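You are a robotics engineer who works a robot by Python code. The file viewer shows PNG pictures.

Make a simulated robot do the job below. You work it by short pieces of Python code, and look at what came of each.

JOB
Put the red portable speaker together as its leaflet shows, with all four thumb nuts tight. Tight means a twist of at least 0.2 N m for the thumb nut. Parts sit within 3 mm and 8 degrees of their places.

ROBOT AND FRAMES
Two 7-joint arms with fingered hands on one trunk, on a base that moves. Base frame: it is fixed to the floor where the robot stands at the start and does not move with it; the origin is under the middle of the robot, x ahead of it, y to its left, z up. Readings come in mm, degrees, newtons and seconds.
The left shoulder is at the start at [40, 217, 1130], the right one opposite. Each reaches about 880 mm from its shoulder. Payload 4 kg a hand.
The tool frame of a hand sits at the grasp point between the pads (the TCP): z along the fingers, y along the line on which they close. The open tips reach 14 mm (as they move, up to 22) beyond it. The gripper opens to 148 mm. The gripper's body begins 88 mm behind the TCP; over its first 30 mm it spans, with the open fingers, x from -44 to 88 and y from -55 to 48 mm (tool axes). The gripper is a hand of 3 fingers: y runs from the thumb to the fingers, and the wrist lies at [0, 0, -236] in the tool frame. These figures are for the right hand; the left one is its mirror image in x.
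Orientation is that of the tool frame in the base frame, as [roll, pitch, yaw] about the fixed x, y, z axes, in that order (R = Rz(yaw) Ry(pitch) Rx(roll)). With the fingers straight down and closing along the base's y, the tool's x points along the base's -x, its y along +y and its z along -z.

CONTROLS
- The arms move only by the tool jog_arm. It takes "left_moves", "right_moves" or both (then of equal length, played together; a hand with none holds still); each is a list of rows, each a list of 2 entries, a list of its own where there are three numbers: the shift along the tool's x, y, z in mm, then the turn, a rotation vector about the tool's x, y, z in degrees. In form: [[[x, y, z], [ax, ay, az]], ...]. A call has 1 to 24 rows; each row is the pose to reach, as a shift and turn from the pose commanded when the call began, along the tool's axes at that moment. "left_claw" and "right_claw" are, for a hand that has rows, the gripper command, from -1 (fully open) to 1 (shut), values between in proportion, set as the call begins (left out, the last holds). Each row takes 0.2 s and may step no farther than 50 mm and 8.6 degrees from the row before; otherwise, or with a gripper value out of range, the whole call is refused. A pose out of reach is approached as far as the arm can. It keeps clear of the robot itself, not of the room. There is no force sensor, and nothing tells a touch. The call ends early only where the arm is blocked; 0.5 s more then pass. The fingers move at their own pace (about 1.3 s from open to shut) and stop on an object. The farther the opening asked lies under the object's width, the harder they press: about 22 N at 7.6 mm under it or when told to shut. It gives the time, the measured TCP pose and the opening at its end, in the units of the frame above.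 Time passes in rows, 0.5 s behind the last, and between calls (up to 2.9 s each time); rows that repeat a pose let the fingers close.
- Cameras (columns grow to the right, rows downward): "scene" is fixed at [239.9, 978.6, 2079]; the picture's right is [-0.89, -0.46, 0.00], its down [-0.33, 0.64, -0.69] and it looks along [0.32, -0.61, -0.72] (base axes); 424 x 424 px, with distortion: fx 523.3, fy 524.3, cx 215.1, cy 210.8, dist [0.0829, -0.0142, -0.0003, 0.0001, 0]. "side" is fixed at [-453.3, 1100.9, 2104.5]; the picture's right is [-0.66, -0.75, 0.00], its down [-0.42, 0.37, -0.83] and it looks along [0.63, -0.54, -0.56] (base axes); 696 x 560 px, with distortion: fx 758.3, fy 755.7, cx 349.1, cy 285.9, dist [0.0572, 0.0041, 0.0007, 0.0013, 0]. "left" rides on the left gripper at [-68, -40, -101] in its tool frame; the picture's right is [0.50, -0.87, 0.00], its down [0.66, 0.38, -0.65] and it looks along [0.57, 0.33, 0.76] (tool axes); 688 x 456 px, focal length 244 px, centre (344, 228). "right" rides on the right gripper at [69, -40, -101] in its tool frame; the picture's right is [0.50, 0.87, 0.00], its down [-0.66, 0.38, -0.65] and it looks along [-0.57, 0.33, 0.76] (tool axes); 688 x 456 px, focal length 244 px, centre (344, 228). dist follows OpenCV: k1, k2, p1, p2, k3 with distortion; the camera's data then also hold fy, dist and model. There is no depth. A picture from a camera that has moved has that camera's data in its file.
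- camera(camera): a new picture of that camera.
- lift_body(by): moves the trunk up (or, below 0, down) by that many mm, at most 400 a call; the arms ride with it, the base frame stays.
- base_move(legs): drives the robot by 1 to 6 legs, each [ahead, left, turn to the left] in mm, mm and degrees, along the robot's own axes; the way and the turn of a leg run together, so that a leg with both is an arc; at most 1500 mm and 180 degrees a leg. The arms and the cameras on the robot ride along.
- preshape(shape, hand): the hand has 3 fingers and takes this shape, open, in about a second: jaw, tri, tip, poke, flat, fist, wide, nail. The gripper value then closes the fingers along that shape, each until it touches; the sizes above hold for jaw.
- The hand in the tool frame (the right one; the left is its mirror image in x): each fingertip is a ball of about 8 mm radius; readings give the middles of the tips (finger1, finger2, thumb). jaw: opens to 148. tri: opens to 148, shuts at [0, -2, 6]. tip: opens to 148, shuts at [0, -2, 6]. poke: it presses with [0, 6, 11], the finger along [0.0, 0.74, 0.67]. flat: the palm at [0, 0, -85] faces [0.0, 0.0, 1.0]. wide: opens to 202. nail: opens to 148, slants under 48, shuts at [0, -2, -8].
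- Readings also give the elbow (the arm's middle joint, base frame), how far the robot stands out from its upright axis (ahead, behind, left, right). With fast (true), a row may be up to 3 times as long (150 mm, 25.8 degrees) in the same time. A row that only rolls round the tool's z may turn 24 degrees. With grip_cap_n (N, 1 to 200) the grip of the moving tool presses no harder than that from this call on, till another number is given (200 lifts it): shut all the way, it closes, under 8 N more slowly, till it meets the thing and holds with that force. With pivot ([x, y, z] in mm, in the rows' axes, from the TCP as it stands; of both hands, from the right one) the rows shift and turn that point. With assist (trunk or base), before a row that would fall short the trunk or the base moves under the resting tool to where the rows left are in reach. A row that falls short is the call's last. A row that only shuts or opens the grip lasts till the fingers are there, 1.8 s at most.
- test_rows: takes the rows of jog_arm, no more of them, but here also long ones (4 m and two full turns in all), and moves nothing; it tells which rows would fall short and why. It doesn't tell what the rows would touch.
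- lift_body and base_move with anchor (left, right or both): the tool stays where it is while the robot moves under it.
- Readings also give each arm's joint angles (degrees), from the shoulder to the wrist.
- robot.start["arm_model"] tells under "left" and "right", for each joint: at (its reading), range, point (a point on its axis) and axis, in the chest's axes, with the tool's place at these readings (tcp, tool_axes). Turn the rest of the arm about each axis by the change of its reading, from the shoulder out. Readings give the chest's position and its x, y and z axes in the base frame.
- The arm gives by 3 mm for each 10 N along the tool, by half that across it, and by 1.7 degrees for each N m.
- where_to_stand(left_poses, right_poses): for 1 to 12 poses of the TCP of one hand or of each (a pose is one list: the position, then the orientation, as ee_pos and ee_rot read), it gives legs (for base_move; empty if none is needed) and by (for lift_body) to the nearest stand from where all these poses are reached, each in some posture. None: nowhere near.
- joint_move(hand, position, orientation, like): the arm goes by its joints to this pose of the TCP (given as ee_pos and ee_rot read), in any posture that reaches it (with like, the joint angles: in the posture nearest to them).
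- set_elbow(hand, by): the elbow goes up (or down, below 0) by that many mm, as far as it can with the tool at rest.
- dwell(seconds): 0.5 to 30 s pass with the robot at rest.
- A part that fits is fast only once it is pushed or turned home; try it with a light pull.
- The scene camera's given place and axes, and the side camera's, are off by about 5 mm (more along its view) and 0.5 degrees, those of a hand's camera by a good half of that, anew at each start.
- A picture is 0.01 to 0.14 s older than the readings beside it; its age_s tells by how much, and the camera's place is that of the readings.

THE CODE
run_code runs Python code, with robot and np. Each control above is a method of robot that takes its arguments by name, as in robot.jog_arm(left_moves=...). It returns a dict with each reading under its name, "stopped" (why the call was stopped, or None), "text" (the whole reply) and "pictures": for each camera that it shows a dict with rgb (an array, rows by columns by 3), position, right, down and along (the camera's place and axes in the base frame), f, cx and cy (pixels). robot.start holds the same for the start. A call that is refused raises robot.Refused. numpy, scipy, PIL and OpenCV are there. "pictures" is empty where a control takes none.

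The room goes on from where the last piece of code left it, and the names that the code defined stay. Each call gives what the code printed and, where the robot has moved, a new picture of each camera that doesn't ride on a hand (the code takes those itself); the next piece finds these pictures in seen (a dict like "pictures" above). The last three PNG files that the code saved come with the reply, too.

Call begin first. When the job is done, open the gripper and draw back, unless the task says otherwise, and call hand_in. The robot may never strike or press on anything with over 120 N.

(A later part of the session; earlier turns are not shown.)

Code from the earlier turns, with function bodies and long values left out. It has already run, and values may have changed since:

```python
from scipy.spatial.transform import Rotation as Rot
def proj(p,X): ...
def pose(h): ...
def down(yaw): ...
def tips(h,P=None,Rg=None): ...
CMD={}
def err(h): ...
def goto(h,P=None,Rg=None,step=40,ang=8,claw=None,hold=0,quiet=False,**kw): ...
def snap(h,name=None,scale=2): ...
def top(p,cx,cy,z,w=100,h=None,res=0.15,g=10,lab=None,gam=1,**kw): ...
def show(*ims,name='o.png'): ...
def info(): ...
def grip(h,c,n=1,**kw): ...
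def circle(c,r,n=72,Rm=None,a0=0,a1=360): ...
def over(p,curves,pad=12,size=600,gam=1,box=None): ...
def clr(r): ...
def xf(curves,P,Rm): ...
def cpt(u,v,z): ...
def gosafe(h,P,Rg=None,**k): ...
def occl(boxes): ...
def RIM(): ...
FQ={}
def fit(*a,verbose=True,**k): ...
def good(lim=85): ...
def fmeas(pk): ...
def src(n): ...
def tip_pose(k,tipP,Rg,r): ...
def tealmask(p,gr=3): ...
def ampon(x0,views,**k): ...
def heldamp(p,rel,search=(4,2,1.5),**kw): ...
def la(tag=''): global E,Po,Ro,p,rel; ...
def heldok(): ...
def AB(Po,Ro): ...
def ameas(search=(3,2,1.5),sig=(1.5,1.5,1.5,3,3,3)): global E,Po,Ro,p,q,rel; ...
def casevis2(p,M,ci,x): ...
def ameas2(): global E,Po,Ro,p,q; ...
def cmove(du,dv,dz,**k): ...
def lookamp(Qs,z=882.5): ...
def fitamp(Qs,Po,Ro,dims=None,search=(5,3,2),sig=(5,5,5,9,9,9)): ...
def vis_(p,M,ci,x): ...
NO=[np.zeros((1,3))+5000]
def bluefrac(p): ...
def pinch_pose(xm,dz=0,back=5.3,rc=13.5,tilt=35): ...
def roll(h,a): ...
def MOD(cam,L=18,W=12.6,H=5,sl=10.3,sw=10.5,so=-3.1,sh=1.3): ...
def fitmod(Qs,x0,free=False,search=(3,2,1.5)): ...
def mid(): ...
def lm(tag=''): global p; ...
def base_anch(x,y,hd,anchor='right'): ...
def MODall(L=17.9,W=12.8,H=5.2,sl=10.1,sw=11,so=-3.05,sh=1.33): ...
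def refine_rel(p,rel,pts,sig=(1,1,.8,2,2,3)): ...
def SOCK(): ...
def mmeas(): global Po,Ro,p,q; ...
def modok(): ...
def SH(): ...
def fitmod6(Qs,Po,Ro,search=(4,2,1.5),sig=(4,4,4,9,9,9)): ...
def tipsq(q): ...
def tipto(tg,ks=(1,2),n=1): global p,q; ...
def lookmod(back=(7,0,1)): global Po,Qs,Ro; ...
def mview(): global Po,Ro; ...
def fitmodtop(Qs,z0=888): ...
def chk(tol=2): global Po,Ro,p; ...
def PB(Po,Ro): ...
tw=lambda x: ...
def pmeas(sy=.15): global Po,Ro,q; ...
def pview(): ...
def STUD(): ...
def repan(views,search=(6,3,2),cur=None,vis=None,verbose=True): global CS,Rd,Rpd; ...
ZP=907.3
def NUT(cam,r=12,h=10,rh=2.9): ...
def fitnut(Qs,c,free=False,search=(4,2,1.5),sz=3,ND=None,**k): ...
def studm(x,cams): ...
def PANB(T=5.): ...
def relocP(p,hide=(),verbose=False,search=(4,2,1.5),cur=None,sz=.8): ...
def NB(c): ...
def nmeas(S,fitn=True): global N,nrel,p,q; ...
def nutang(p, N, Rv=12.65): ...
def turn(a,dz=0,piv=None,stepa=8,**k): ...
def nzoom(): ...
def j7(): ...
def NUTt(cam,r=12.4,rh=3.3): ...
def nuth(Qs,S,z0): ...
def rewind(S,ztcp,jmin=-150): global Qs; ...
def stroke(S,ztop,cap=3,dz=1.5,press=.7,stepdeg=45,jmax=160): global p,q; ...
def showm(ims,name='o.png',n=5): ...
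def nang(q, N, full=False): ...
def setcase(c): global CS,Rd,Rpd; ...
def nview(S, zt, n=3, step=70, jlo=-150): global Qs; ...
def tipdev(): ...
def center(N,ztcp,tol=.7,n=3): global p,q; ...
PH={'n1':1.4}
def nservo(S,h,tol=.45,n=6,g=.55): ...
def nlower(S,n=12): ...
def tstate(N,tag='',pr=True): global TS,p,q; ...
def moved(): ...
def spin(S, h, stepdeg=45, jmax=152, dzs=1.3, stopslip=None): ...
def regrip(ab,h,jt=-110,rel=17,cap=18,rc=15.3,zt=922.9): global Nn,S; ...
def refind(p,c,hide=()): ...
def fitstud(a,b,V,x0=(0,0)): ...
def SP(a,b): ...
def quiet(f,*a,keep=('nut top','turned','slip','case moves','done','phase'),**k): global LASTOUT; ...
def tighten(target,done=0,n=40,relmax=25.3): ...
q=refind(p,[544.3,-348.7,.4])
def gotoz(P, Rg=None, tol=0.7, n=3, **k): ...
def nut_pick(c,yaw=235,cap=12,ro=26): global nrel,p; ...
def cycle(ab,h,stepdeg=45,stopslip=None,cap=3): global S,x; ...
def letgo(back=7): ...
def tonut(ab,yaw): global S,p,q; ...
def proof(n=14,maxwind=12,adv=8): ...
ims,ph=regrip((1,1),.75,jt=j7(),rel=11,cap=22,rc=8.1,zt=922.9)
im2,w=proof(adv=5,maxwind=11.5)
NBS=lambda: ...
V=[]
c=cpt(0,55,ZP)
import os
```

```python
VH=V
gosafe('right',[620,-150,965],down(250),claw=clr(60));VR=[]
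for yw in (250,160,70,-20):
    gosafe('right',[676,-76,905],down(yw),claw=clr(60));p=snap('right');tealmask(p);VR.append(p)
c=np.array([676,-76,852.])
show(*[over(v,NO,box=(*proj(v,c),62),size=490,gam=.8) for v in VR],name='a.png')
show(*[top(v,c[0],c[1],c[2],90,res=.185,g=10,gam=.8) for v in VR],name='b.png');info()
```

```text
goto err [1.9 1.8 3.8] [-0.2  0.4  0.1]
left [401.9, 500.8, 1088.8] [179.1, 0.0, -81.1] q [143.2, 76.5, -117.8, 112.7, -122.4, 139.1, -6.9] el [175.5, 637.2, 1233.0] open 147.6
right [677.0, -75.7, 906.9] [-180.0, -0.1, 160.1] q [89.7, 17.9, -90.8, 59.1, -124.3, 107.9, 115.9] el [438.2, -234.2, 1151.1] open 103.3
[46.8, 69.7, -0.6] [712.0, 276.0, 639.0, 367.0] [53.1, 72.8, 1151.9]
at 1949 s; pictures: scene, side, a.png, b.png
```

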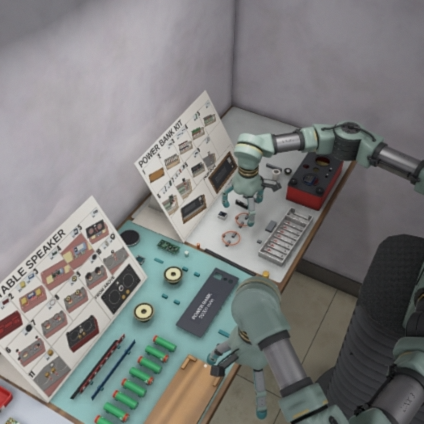

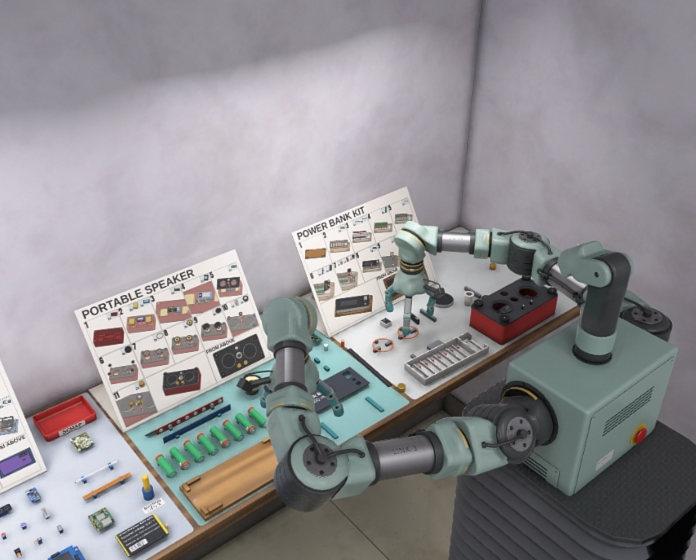

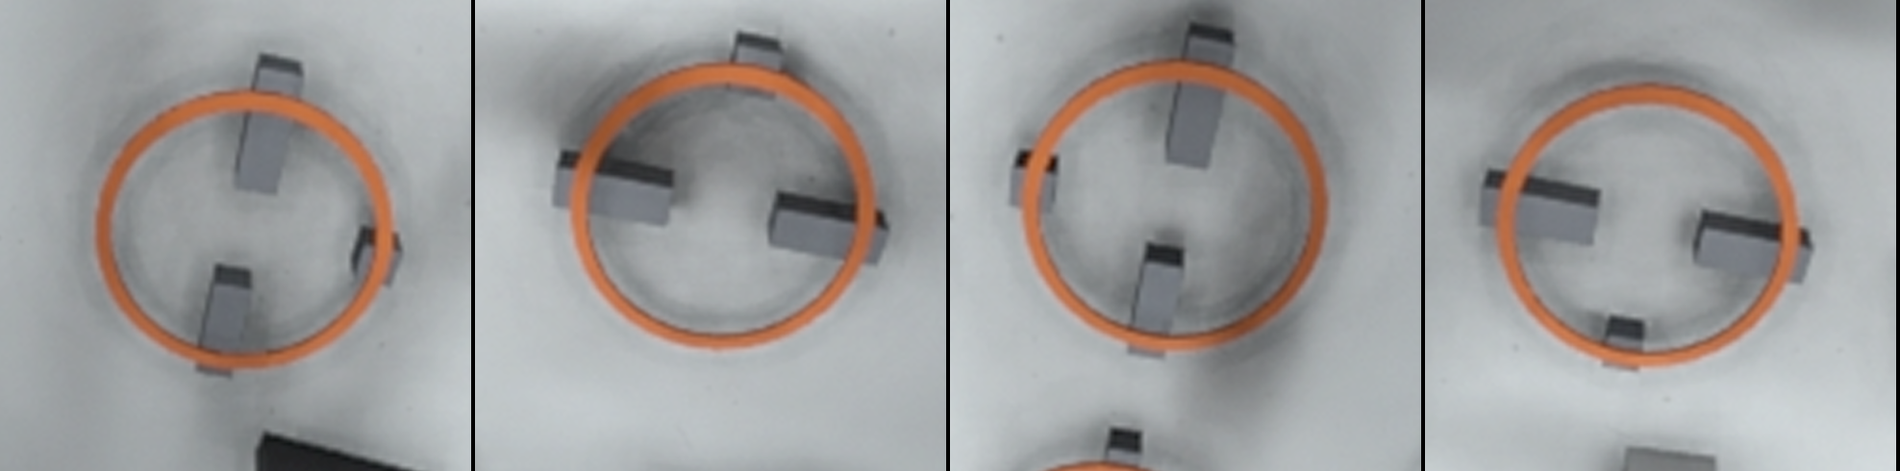

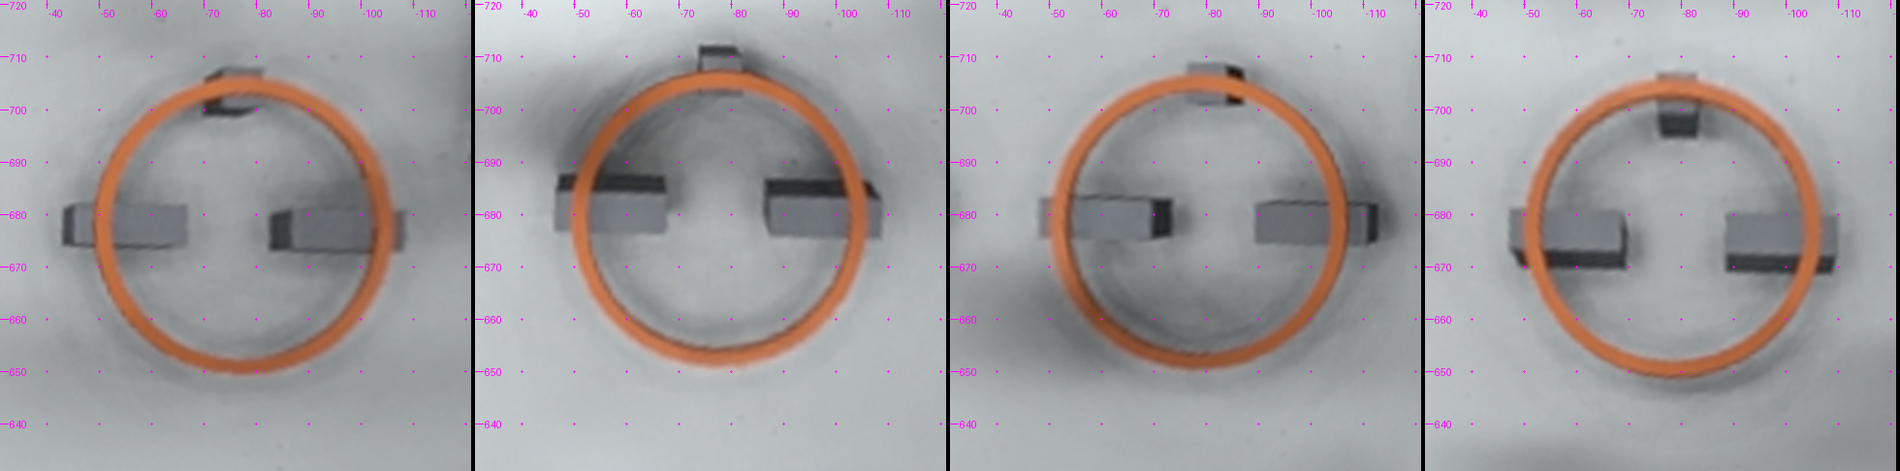

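```python
def RING(cam,ro=28.5,ri=25.5,t=1.6):
    # top face at z=0; silhouette edges as seen from cam (relative position)
    a=np.degrees(np.arctan2(cam[1],cam[0]))
    return [circle([0,0,0],ro,30,a0=a+85,a1=a+275),circle([0,0,-t],ro,22,a0=a-60,a1=a+60),circle([0,0,0],ri,22,a0=a-65,a1=a+65),circle([0,0,-t],ri,30,a0=a+95,a1=a+265)]
def fitgen(Qs,c,model,dims=(),sigd=(),sz=3,search=(4,2,1.5),R=None,hide=None,size=450,gam=.7,**k):
    c=np.array(c,float);cams=[q['position']-c for q in Qs];nc=len(model(cams[0]));ids=np.repeat(np.arange(len(Qs)),nc)
    o=occl(hide) if hide else None
    vis=lambda p,M,ci,x:(ids[ci]==[i for i,q in enumerate(Qs) if q is p][0])&(o(p,M,ci,x) if o else True)
    m=lambda x:xf(sum([model(cm,*x[3:]) for cm in cams],[]),x[:3],np.eye(3) if R is None else R)
    x=fit(m,list(c)+list(dims),Qs,sig=[9,9,sz]+list(sigd),search=search,vis=vis,**k);M=m(x)
    return x,[over(q,M[nc*i:nc*i+nc],size=size,gam=gam,pad=8) for i,q in enumerate(Qs)]
x,ims=fitgen(VR,[678,-78,851.5],RING,(28.5,25.5,1.6),(2,2,1.5));show(*ims,name='a.png')
def COLL(cam,ro=30.8,ri=29.4,t=1.4):
    a=np.degrees(np.arctan2(cam[1],cam[0]))
    return [circle([0,0,t],ro,22,a0=a-55,a1=a+55),circle([0,0,0],ro,22,a0=a-55,a1=a+55),circle([0,0,t],ri,22,a0=a+120,a1=a+240),circle([0,0,0],ri,22,a0=a+120,a1=a+240),circle([0,0,0],25.25,30)]
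c=cpt(0,55,ZP);show(*[over(v,xf(COLL(v['position']-c),c,np.eye(3)),size=900,gam=.5,pad=5) for v in VH[:2]],name='b.png')
```

```text
fit [678.25, -77.99, 850.74, 28.43, 25.61, 1.43] n [104, 104, 104, 104] med 0.24 in 98%
at 1949 s; pictures: a.png, b.png
```

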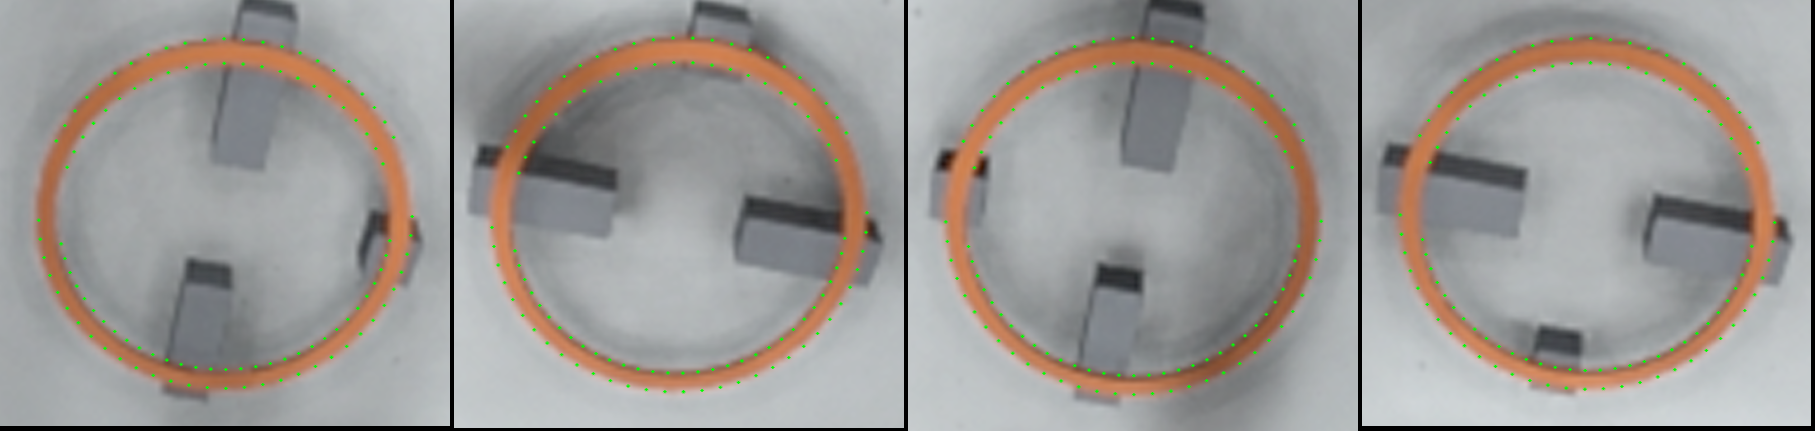

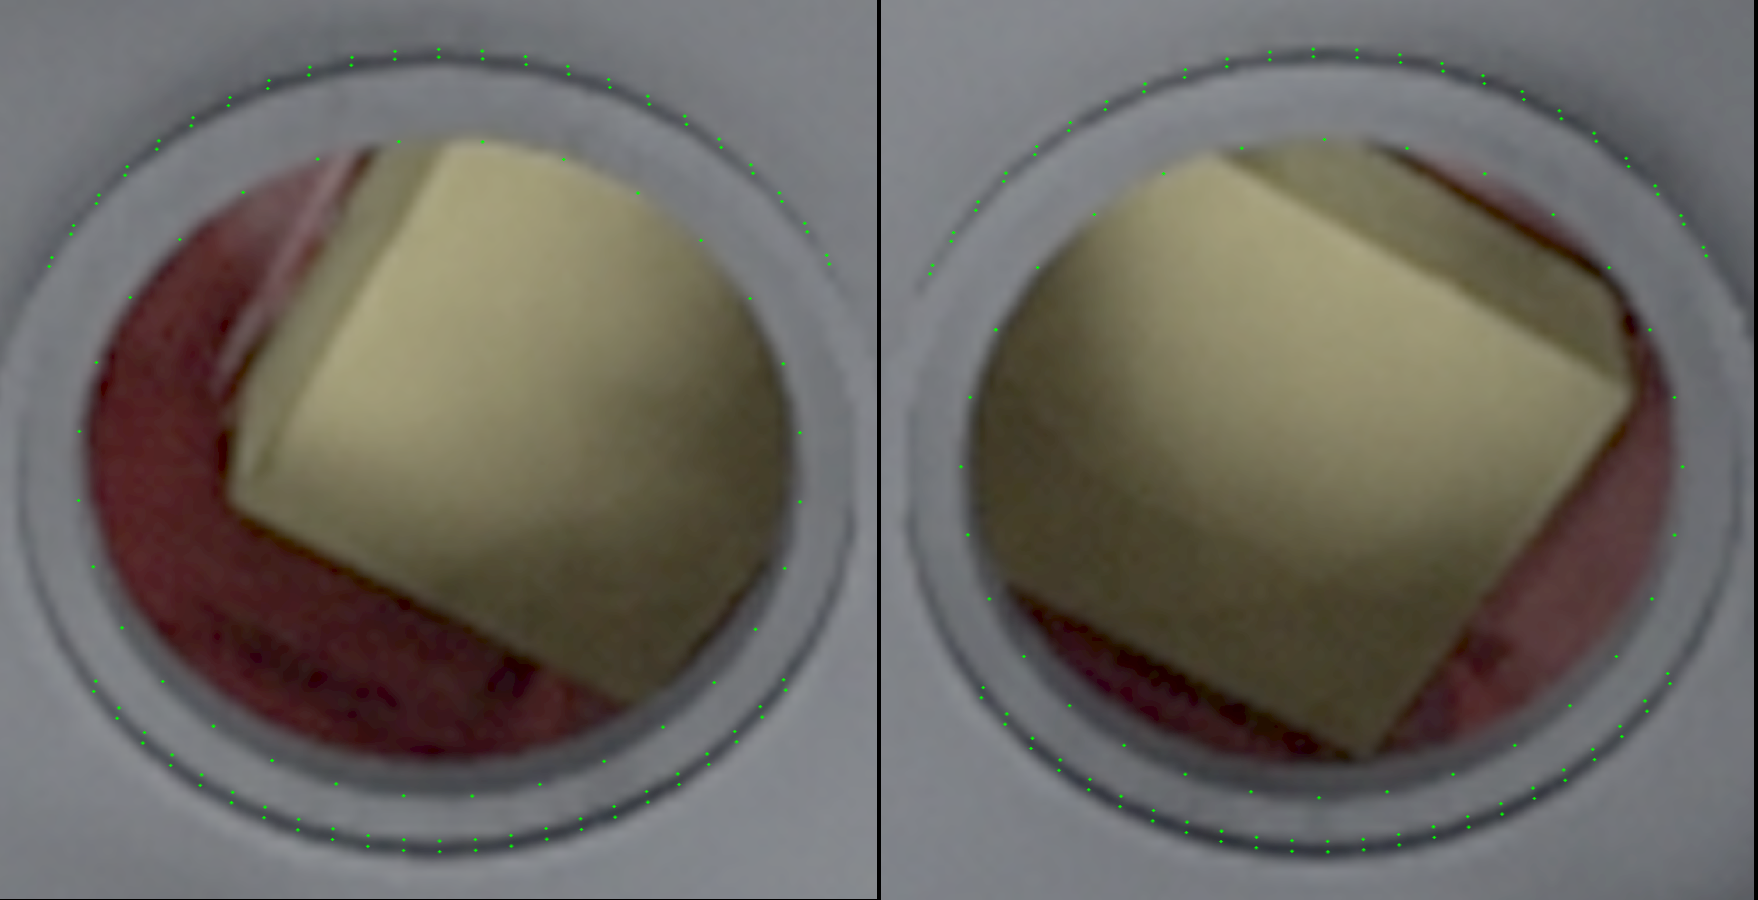

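```python
gosafe('right',[690,-50,975],down(30),claw=clr(75));pA=snap('right');gosafe('right',[690,-50,975],down(150),claw=clr(75));pB=snap('right')
show(top(pA,690,-40,851,260,180,res=.28,g=20,gam=.8),top(pB,690,-40,851,260,180,res=.28,g=20,gam=.8),name='a.png')
```

```text
at 1955 s; pictures: scene, side, a.png
```

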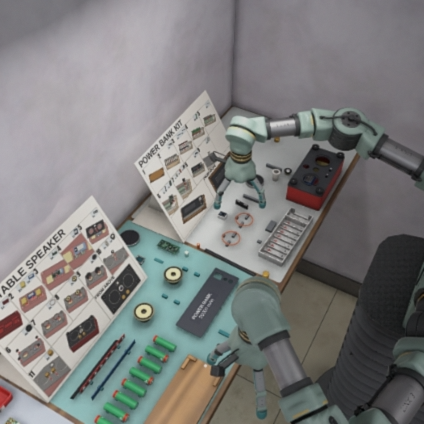

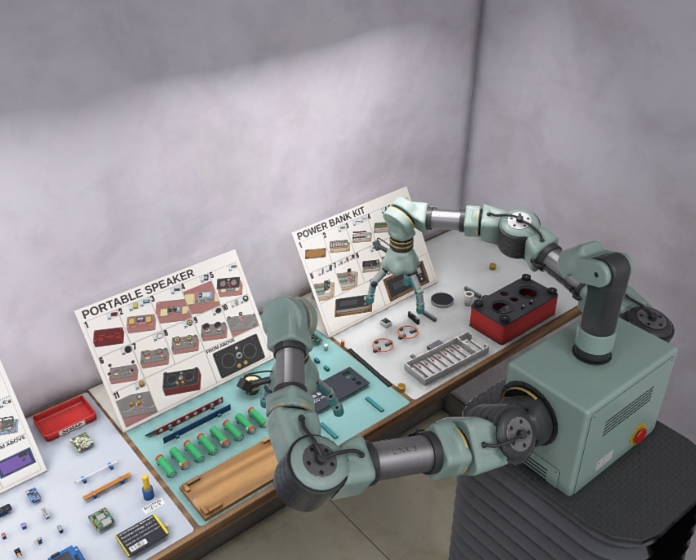

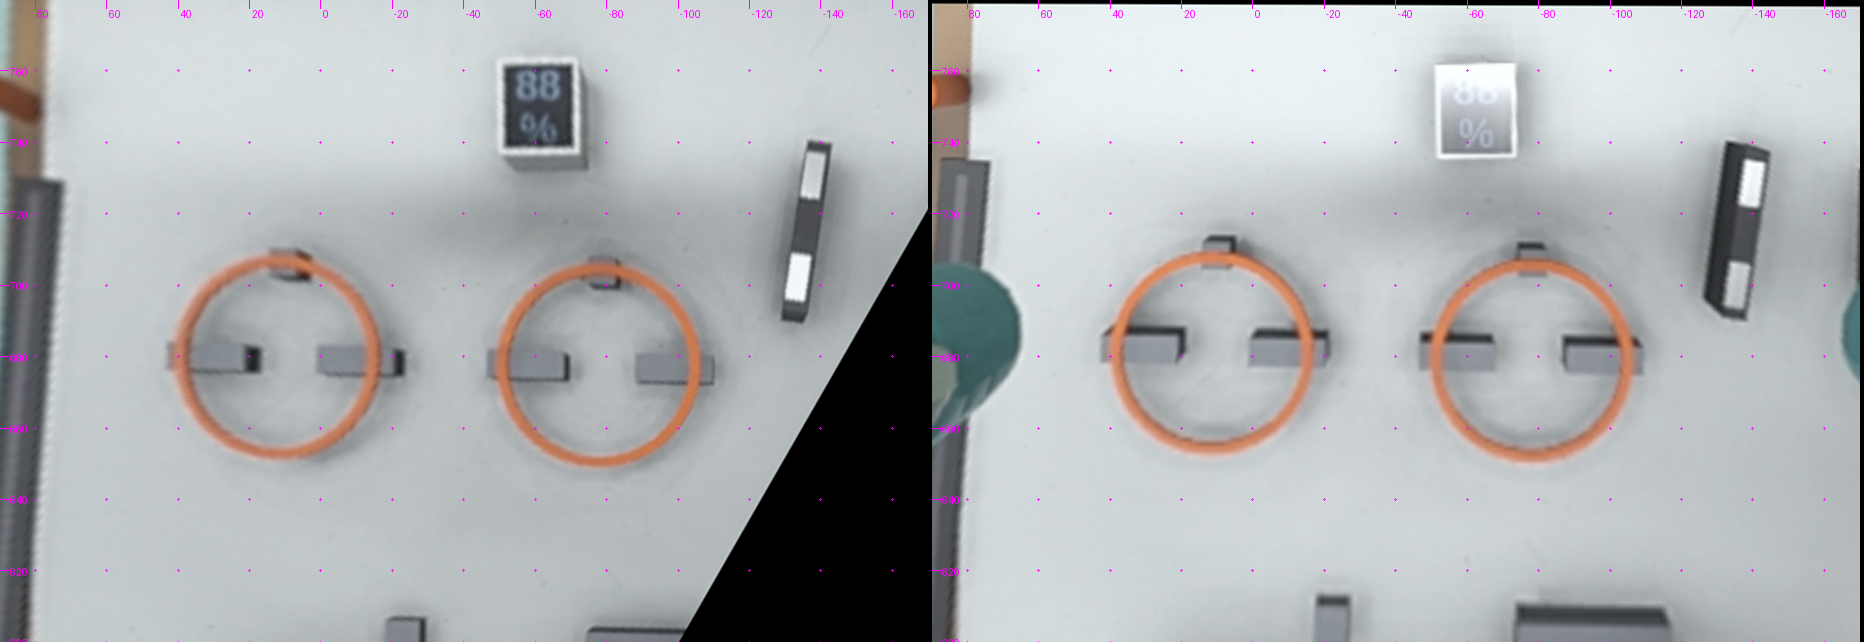

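```python
def ring_pick(c,yaw=150,cap=3,ro=41.5,zt=857.9):
    global p,x
    gosafe('right',[c[0],c[1],882],down(yaw),claw=clr(ro));grip('right',clr(ro),2,grip_cap_n=cap)
    p=snap('right');tealmask(p);x,ims=fitgen([p],[c[0],c[1],850.9],RING,sz=.3,search=(6,3,2));good(85)
    gotoz([x[0],x[1],866],step=8);p=snap('right');tealmask(p);x,ims=fitgen([p],x,RING,sz=.3,search=(3,2));print(gotoz([x[0],x[1],zt],step=4,tol=.6))
    for k in range(2):
        p=snap('right');tealmask(p);x,ims=fitgen([p],x,RING,sz=.5,search=(3,2));d=x[:3]-p['T'][0];print('ring-tcp',d,err('right')[0])
        if np.linalg.norm(d[:2])<.7 or k: break
        goto('right',CMD['right'][0]+[d[0]*.7,d[1]*.7,0],quiet=True)
    im0=over(p,NO,box=(344,190,120,100),size=620,gam=.8)
    grip('right',1,3,grip_cap_n=cap);print(tipdev(),err('right')[0]);p=snap('right');return [im0,over(p,NO,box=(344,190,120,100),size=620,gam=.8)]
ims=ring_pick([680.3,11.5]);show(*ims,name='a.png')
```

```text
fit [680.99, 12.37, 850.89] n [104] med 0.16 in 100%
fit [681.04, 12.5, 850.68] n [104] med 0.17 in 100%
[-0.   0.2  0.4]
fit [681.07, 12.79, 850.74] n [104] med 0.19 in 100%
ring-tcp [-0.5 -0.9 -6.5] [-0.8 -1.1  1.2]
fit [680.96, 12.31, 850.81] n [104] med 0.18 in 100%
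ring-tcp [-0.4 -1.1 -6.3] [-0.5 -0.3  1.1]
(array([-0.5,  0.2, -0.5]), array([35.5, 33.9, 33.6]), array([5.7, 6.1, 6.8])) [-0.6 -0.4  1.4]
at 1963 s; pictures: scene, side, a.png
```

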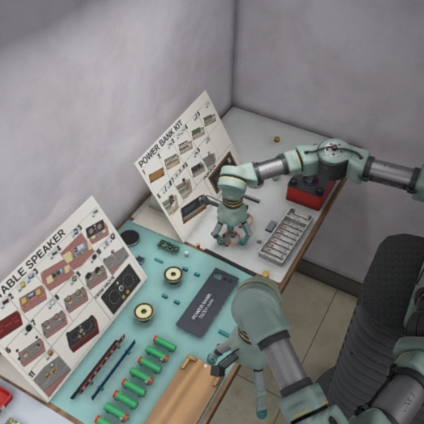

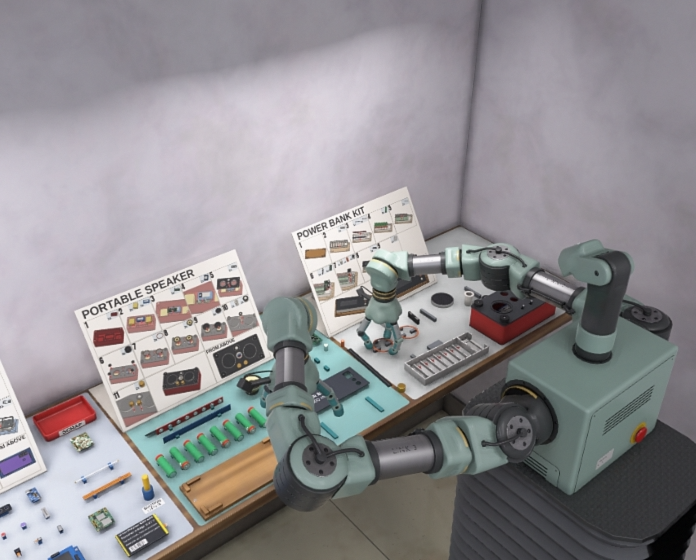

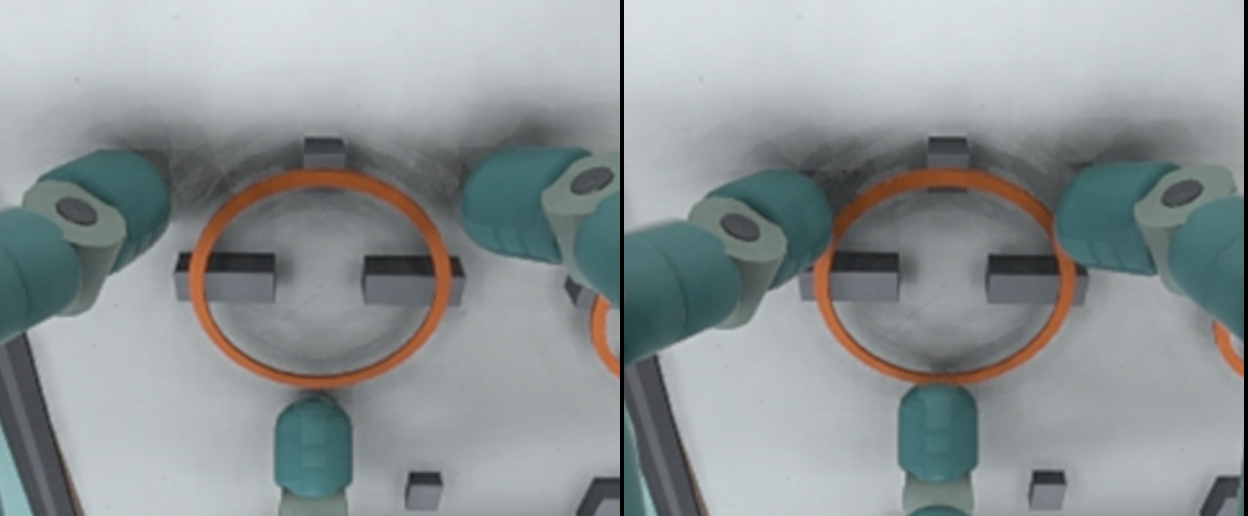

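```python
def held(model,rel0,Rrel=None,sz=1.,st=3.,search=(3,2,1.5),p_=None,verbose=False):
    # pose of a round held part (top centre, axis) in the tool frame; rel0 in tool axes
    global p
    p=snap('right') if p_ is None else p_;tealmask(p);P,Rt=p['T'];c=P+Rt@rel0;R0=np.eye(3) if Rrel is None else Rt@Rrel
    cur=model(R0.T@(p['position']-c));RR=lambda x:Rot.from_rotvec(np.radians([x[3],x[4],0])).as_matrix()@R0
    m=lambda x:xf(cur,x[:3],RR(x))
    x=fit(m,list(c)+[0,0],[p],sig=[5,5,sz,st,st],search=search,verbose=False)
    rel=Rt.T@(x[:3]-P);Rr=Rt.T@RR(x);ax=RR(x)[:,2]
    if verbose: print('rel',rel.round(2).tolist(),'tilt(world x,y)',np.degrees(ax[:2]).round(1),FQ['txt'].split(' n ')[1],tipdev()[1])
    return rel,Rr,over(p,m(x),size=560,gam=.7,pad=14)
goto('right',CMD['right'][0]+[0,0,12],step=4)
rel,Rr,im=held(RING,np.array([0,0,6.3]),verbose=True,sz=2,st=6);show(im,name='a.png')
```

```text
rel [0.48, 0.65, 6.09] tilt(world x,y) [-4.3 -1.6] [48] med 0.32 in 92% [28.8 29.2 28.2]
at 1965 s; pictures: scene, side, a.png
```

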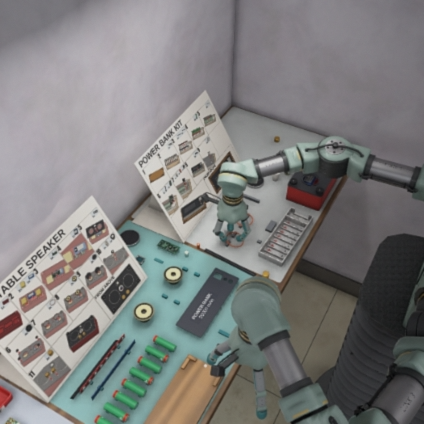

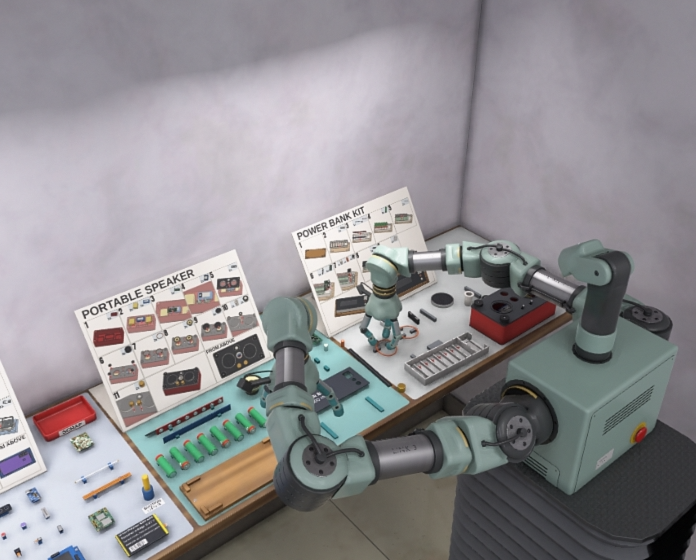

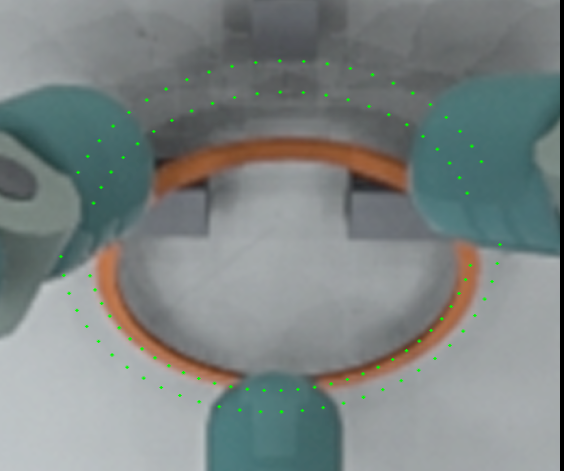

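```python
print(tipdev(),pose('right')[0])
show(over(p,NO,box=(344,190,120,100),size=900,gam=.8),over(seen['side'],NO,box=(384,340,28),size=750,gam=.8),name='a.png')
show(top(p,675,12,848,110,res=.15,g=10,gam=.8),name='b.png')
```

```text
(array([-0.6, -0.7,  0.8]), array([28.8, 29.2, 28.2]), array([6.7, 6.2, 6.2])) [681.4  13.1 869. ]
at 1965 s; pictures: a.png, b.png
```

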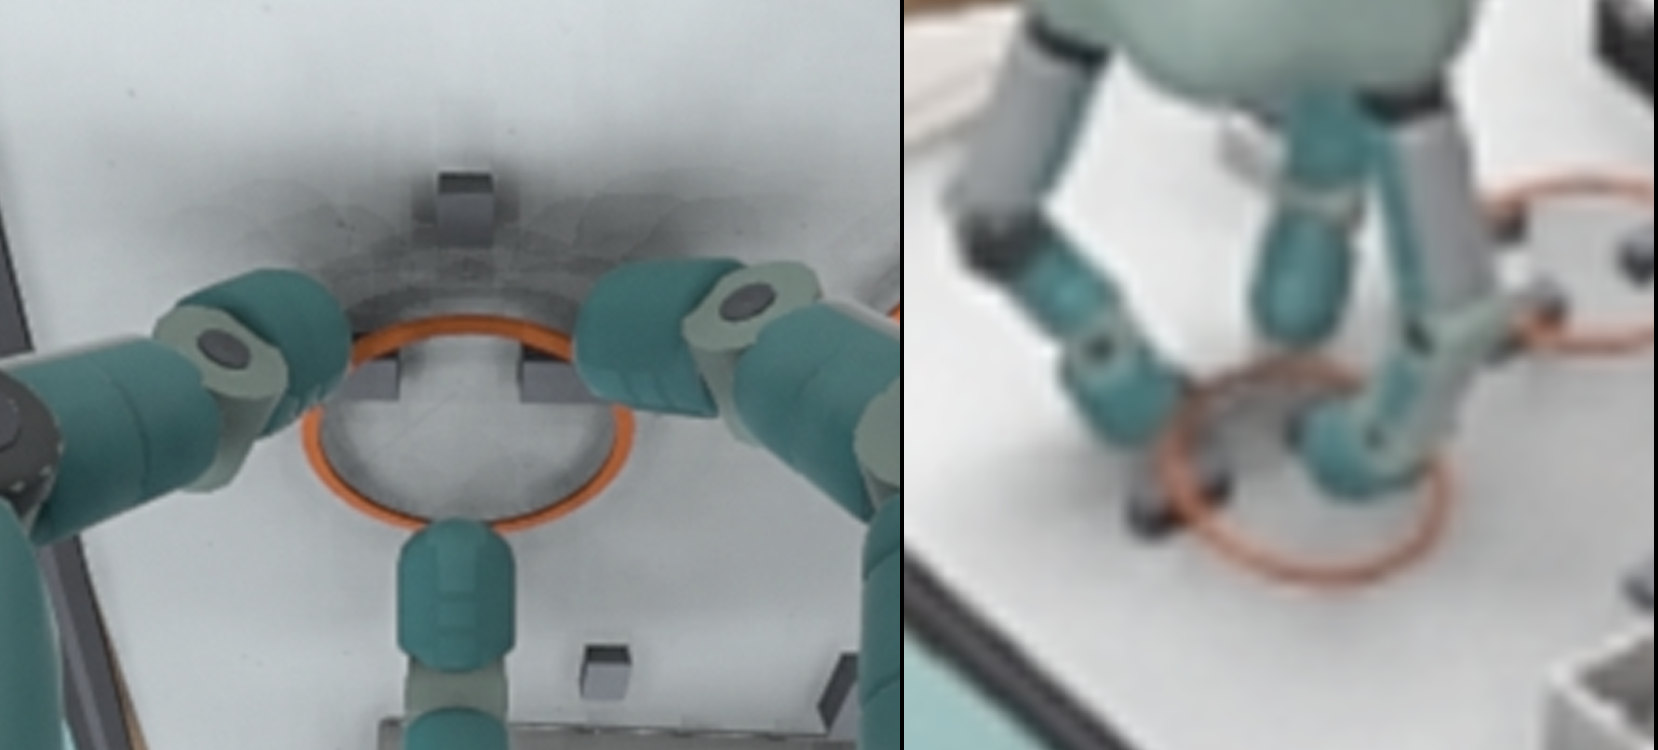

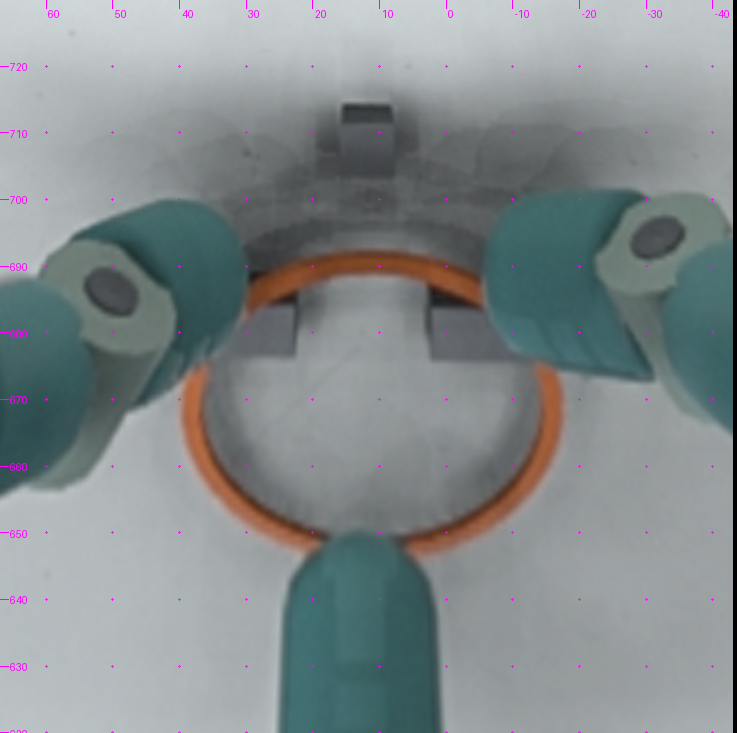

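```python
p1=snap('right');r=grip('right',None,1);print(tipdev(),err('right')[0])
goto('right',CMD['right'][0]+[0,0,14],step=7);print(tipdev());p2=snap('right')
goto('right',[675,12,895],claw=clr(50));pA=snap('right');gosafe('right',[672,12,895],down(240));pB=snap('right');gosafe('right',[672,12,895],down(60));pC=snap('right')
show(over(p1,NO,box=(344,190,120,100),size=620,gam=.8),over(p2,NO,box=(344,190,120,100),size=620,gam=.8),name='a.png')
c=np.array([670,12,848.]);show(*[over(v,NO,box=(*proj(v,c),75),size=620,gam=.8) for v in (pA,pB,pC)],name='b.png')
```

```text
(array([-0.2, -0.1, -0.2]), array([8.1, 9.5, 5.4]), array([7.1, 7.8, 6.9])) [-0.  -0.1 -0.3]
(array([-0. , -0.6, -0.2]), array([8.4, 8. , 5.4]), array([6.4, 6.2, 6.9]))
at 1977 s; pictures: scene, side, a.png, b.png
```

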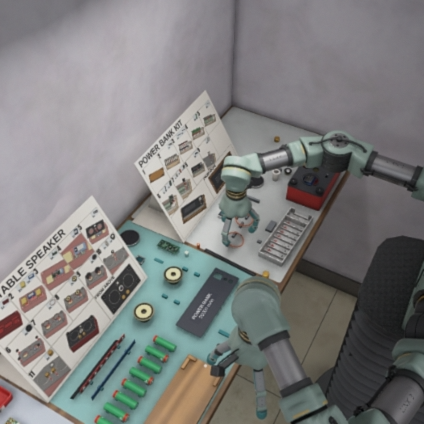

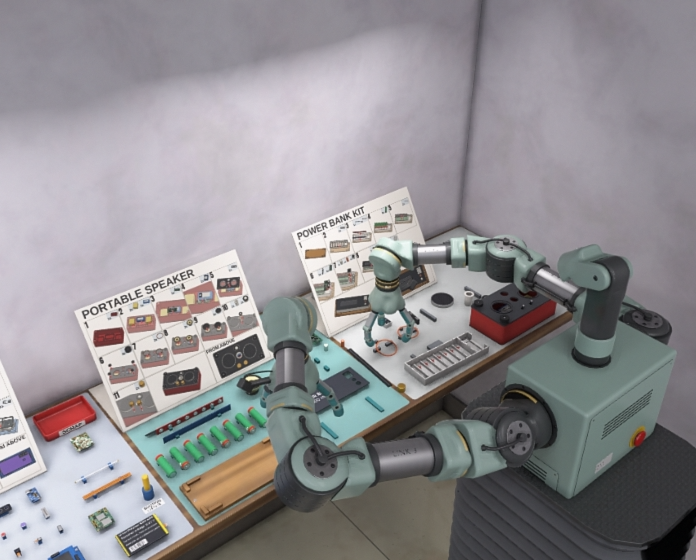

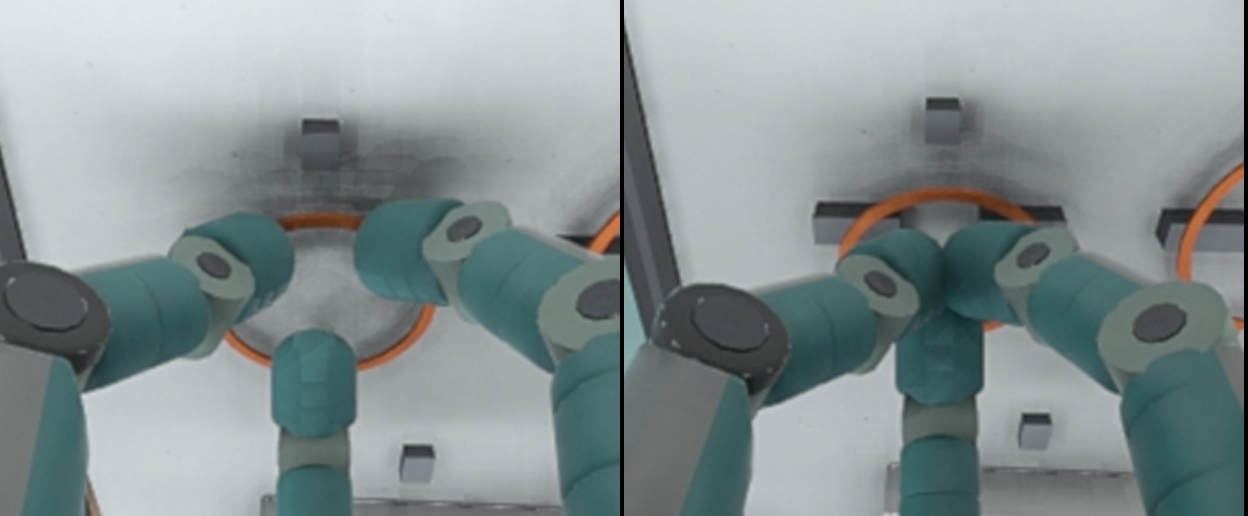

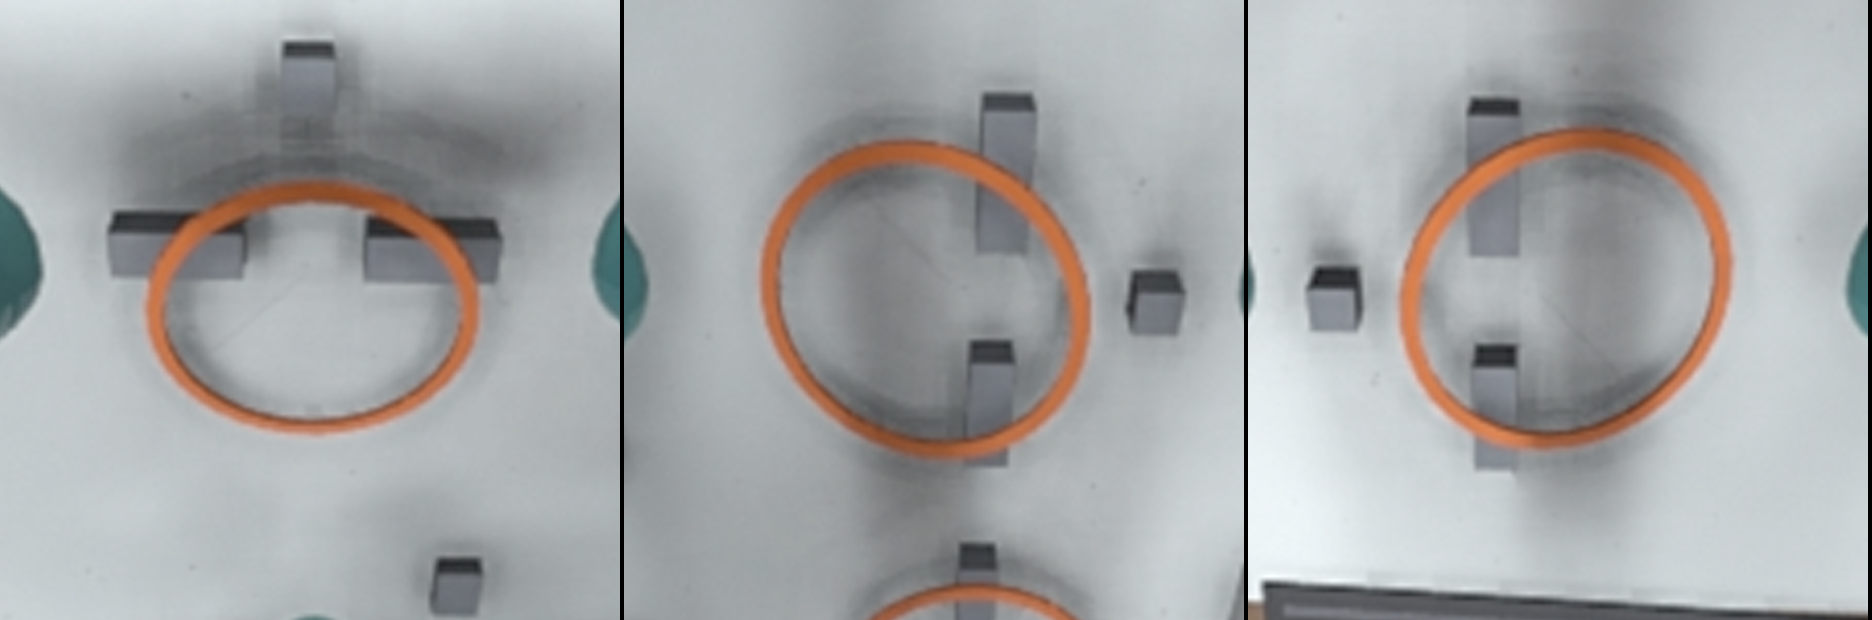

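```python
def fit5(Qs,c,ax0,model,search=(5,3,1.5),sig=(6,6,3,8,8),hide=None,size=450,gam=.7,verbose=True):
    c=np.array(c,float);RR=lambda x:Rot.from_rotvec(np.radians([x[3],x[4],0])).as_matrix();x=np.r_[c,ax0]
    for q in Qs: tealmask(q)
    o=occl(hide) if hide else None
    cur=[model(RR(x).T@(q['position']-c)) for q in Qs];nc=len(cur[0]);ids=np.repeat(np.arange(len(Qs)),nc)
    vis=lambda p,M,ci,x:(ids[ci]==[i for i,q in enumerate(Qs) if q is p][0])&(o(p,M,ci,x) if o else True)
    m=lambda x:xf(sum(cur,[]),x[:3],RR(x))
    x=fit(m,list(x),Qs,sig=list(sig),search=search,vis=vis,verbose=verbose);M=m(x)
    return x,[over(q,M[nc*i:nc*i+nc],size=size,gam=gam,pad=10) for i,q in enumerate(Qs)]
x,ims=fit5([pA,pB,pC],[668,12,849],[0,-11],RING,search=(8,4,2));x,ims=fit5([pA,pB,pC],x[:3],x[3:],RING);show(*ims,name='a.png')
show(*[top(v,680,12,849.3,90,res=.15,g=10,gam=.8) for v in (pA,pB,pC)],name='b.png');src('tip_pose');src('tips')
```

```text
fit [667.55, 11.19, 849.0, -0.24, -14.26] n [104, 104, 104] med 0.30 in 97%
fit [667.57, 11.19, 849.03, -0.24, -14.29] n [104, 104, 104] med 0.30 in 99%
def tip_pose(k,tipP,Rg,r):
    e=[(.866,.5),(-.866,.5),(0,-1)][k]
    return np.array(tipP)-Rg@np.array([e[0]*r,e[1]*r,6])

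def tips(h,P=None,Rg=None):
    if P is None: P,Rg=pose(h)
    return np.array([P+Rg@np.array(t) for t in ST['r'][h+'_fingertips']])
at 1977 s; pictures: a.png, b.png
```

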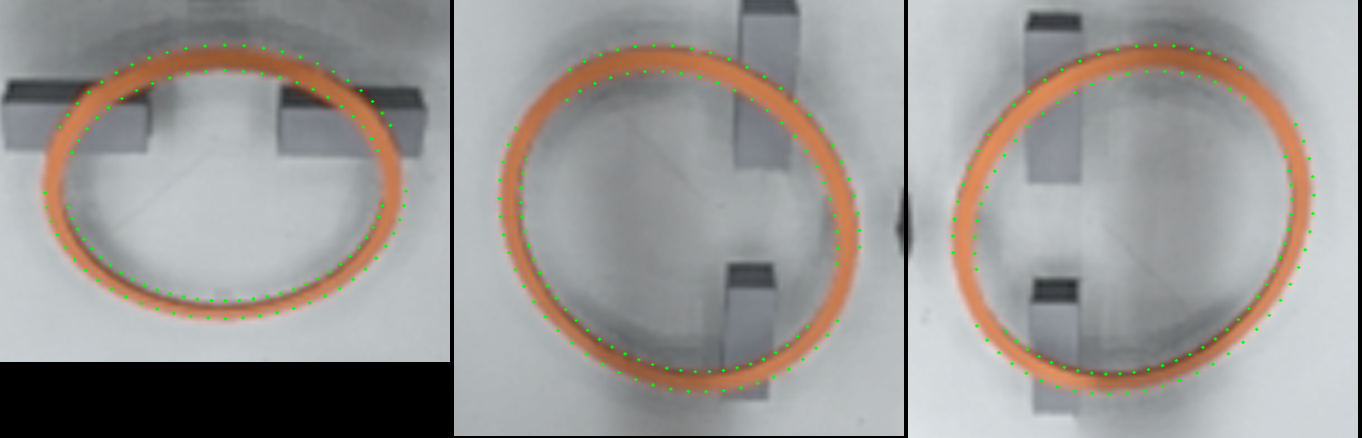

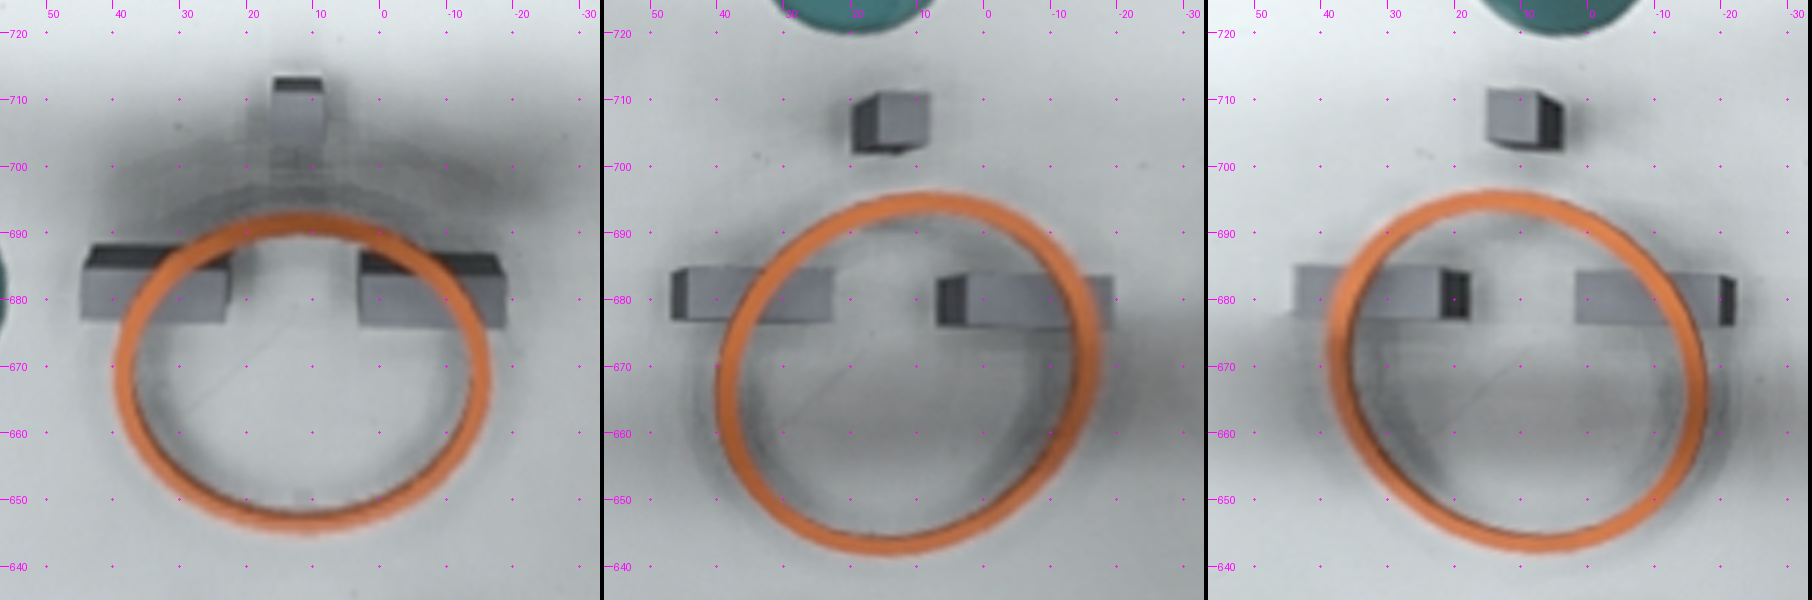

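```python
Rg=down(150);gosafe('right',tip_pose(1,[679,12.2,880],Rg,30),Rg,claw=clr(30));grip('right',clr(30),2)
print(gotoz(tip_pose(1,[679,12.2,864],Rg,30),step=8));print(gotoz(tip_pose(1,[679,12.2,854.5],Rg,30),step=4));print(tips('right'))
ims=[over(snap('right'),NO,box=(344,220,120,100),size=480,gam=.8)]
for xx in (688,692.5,696.3):
    gotoz(tip_pose(1,[xx,12.2,854.5],Rg,30),step=2,n=1);print(tips('right')[1],err('right')[0]);ims.append(over(snap('right'),NO,box=(344,220,120,100),size=480,gam=.8))
goto('right',CMD['right'][0]+[-3,0,1],step=3);goto('right',CMD['right'][0]+[0,0,22],step=6)
gosafe('right',[679,12,890],Rg,claw=clr(50));p=snap('right');x,im=fit5([p],[678,12,850.7],[0,0],RING,search=(8,4,2));show(*ims,name='a.png');show(*im,name='b.png')
```

```text
[ 0.2  0.5 -0.5]
[0.1 0.5 0.5]
[[723.8 -12.9 854.2]
 [679.4  12.9 855.4]
 [724.5  39.2 855.6]]
[684.3  12.2 855.7] [-6.5  0.7  2. ]
[686.   12.4 855.1] [-17.4   0.6   2.2]
[686.3  12.1 855.7] [-33.9   0.1   3.4]
goto err [-32.6   0.7   3.1] [ 0.5 -0.2  0.2]
goto err [-33.6   0.4   5.9] [ 0.5 -0.2  0.2]
goto err [-35.2  -0.3   6.3] [ 0.6 -0.4  0.1]
fit [673.57, 12.16, 852.7, -2.15, -4.7] n [82] med 0.35 in 85%
at 1992 s; pictures: scene, side, a.png, b.png
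```

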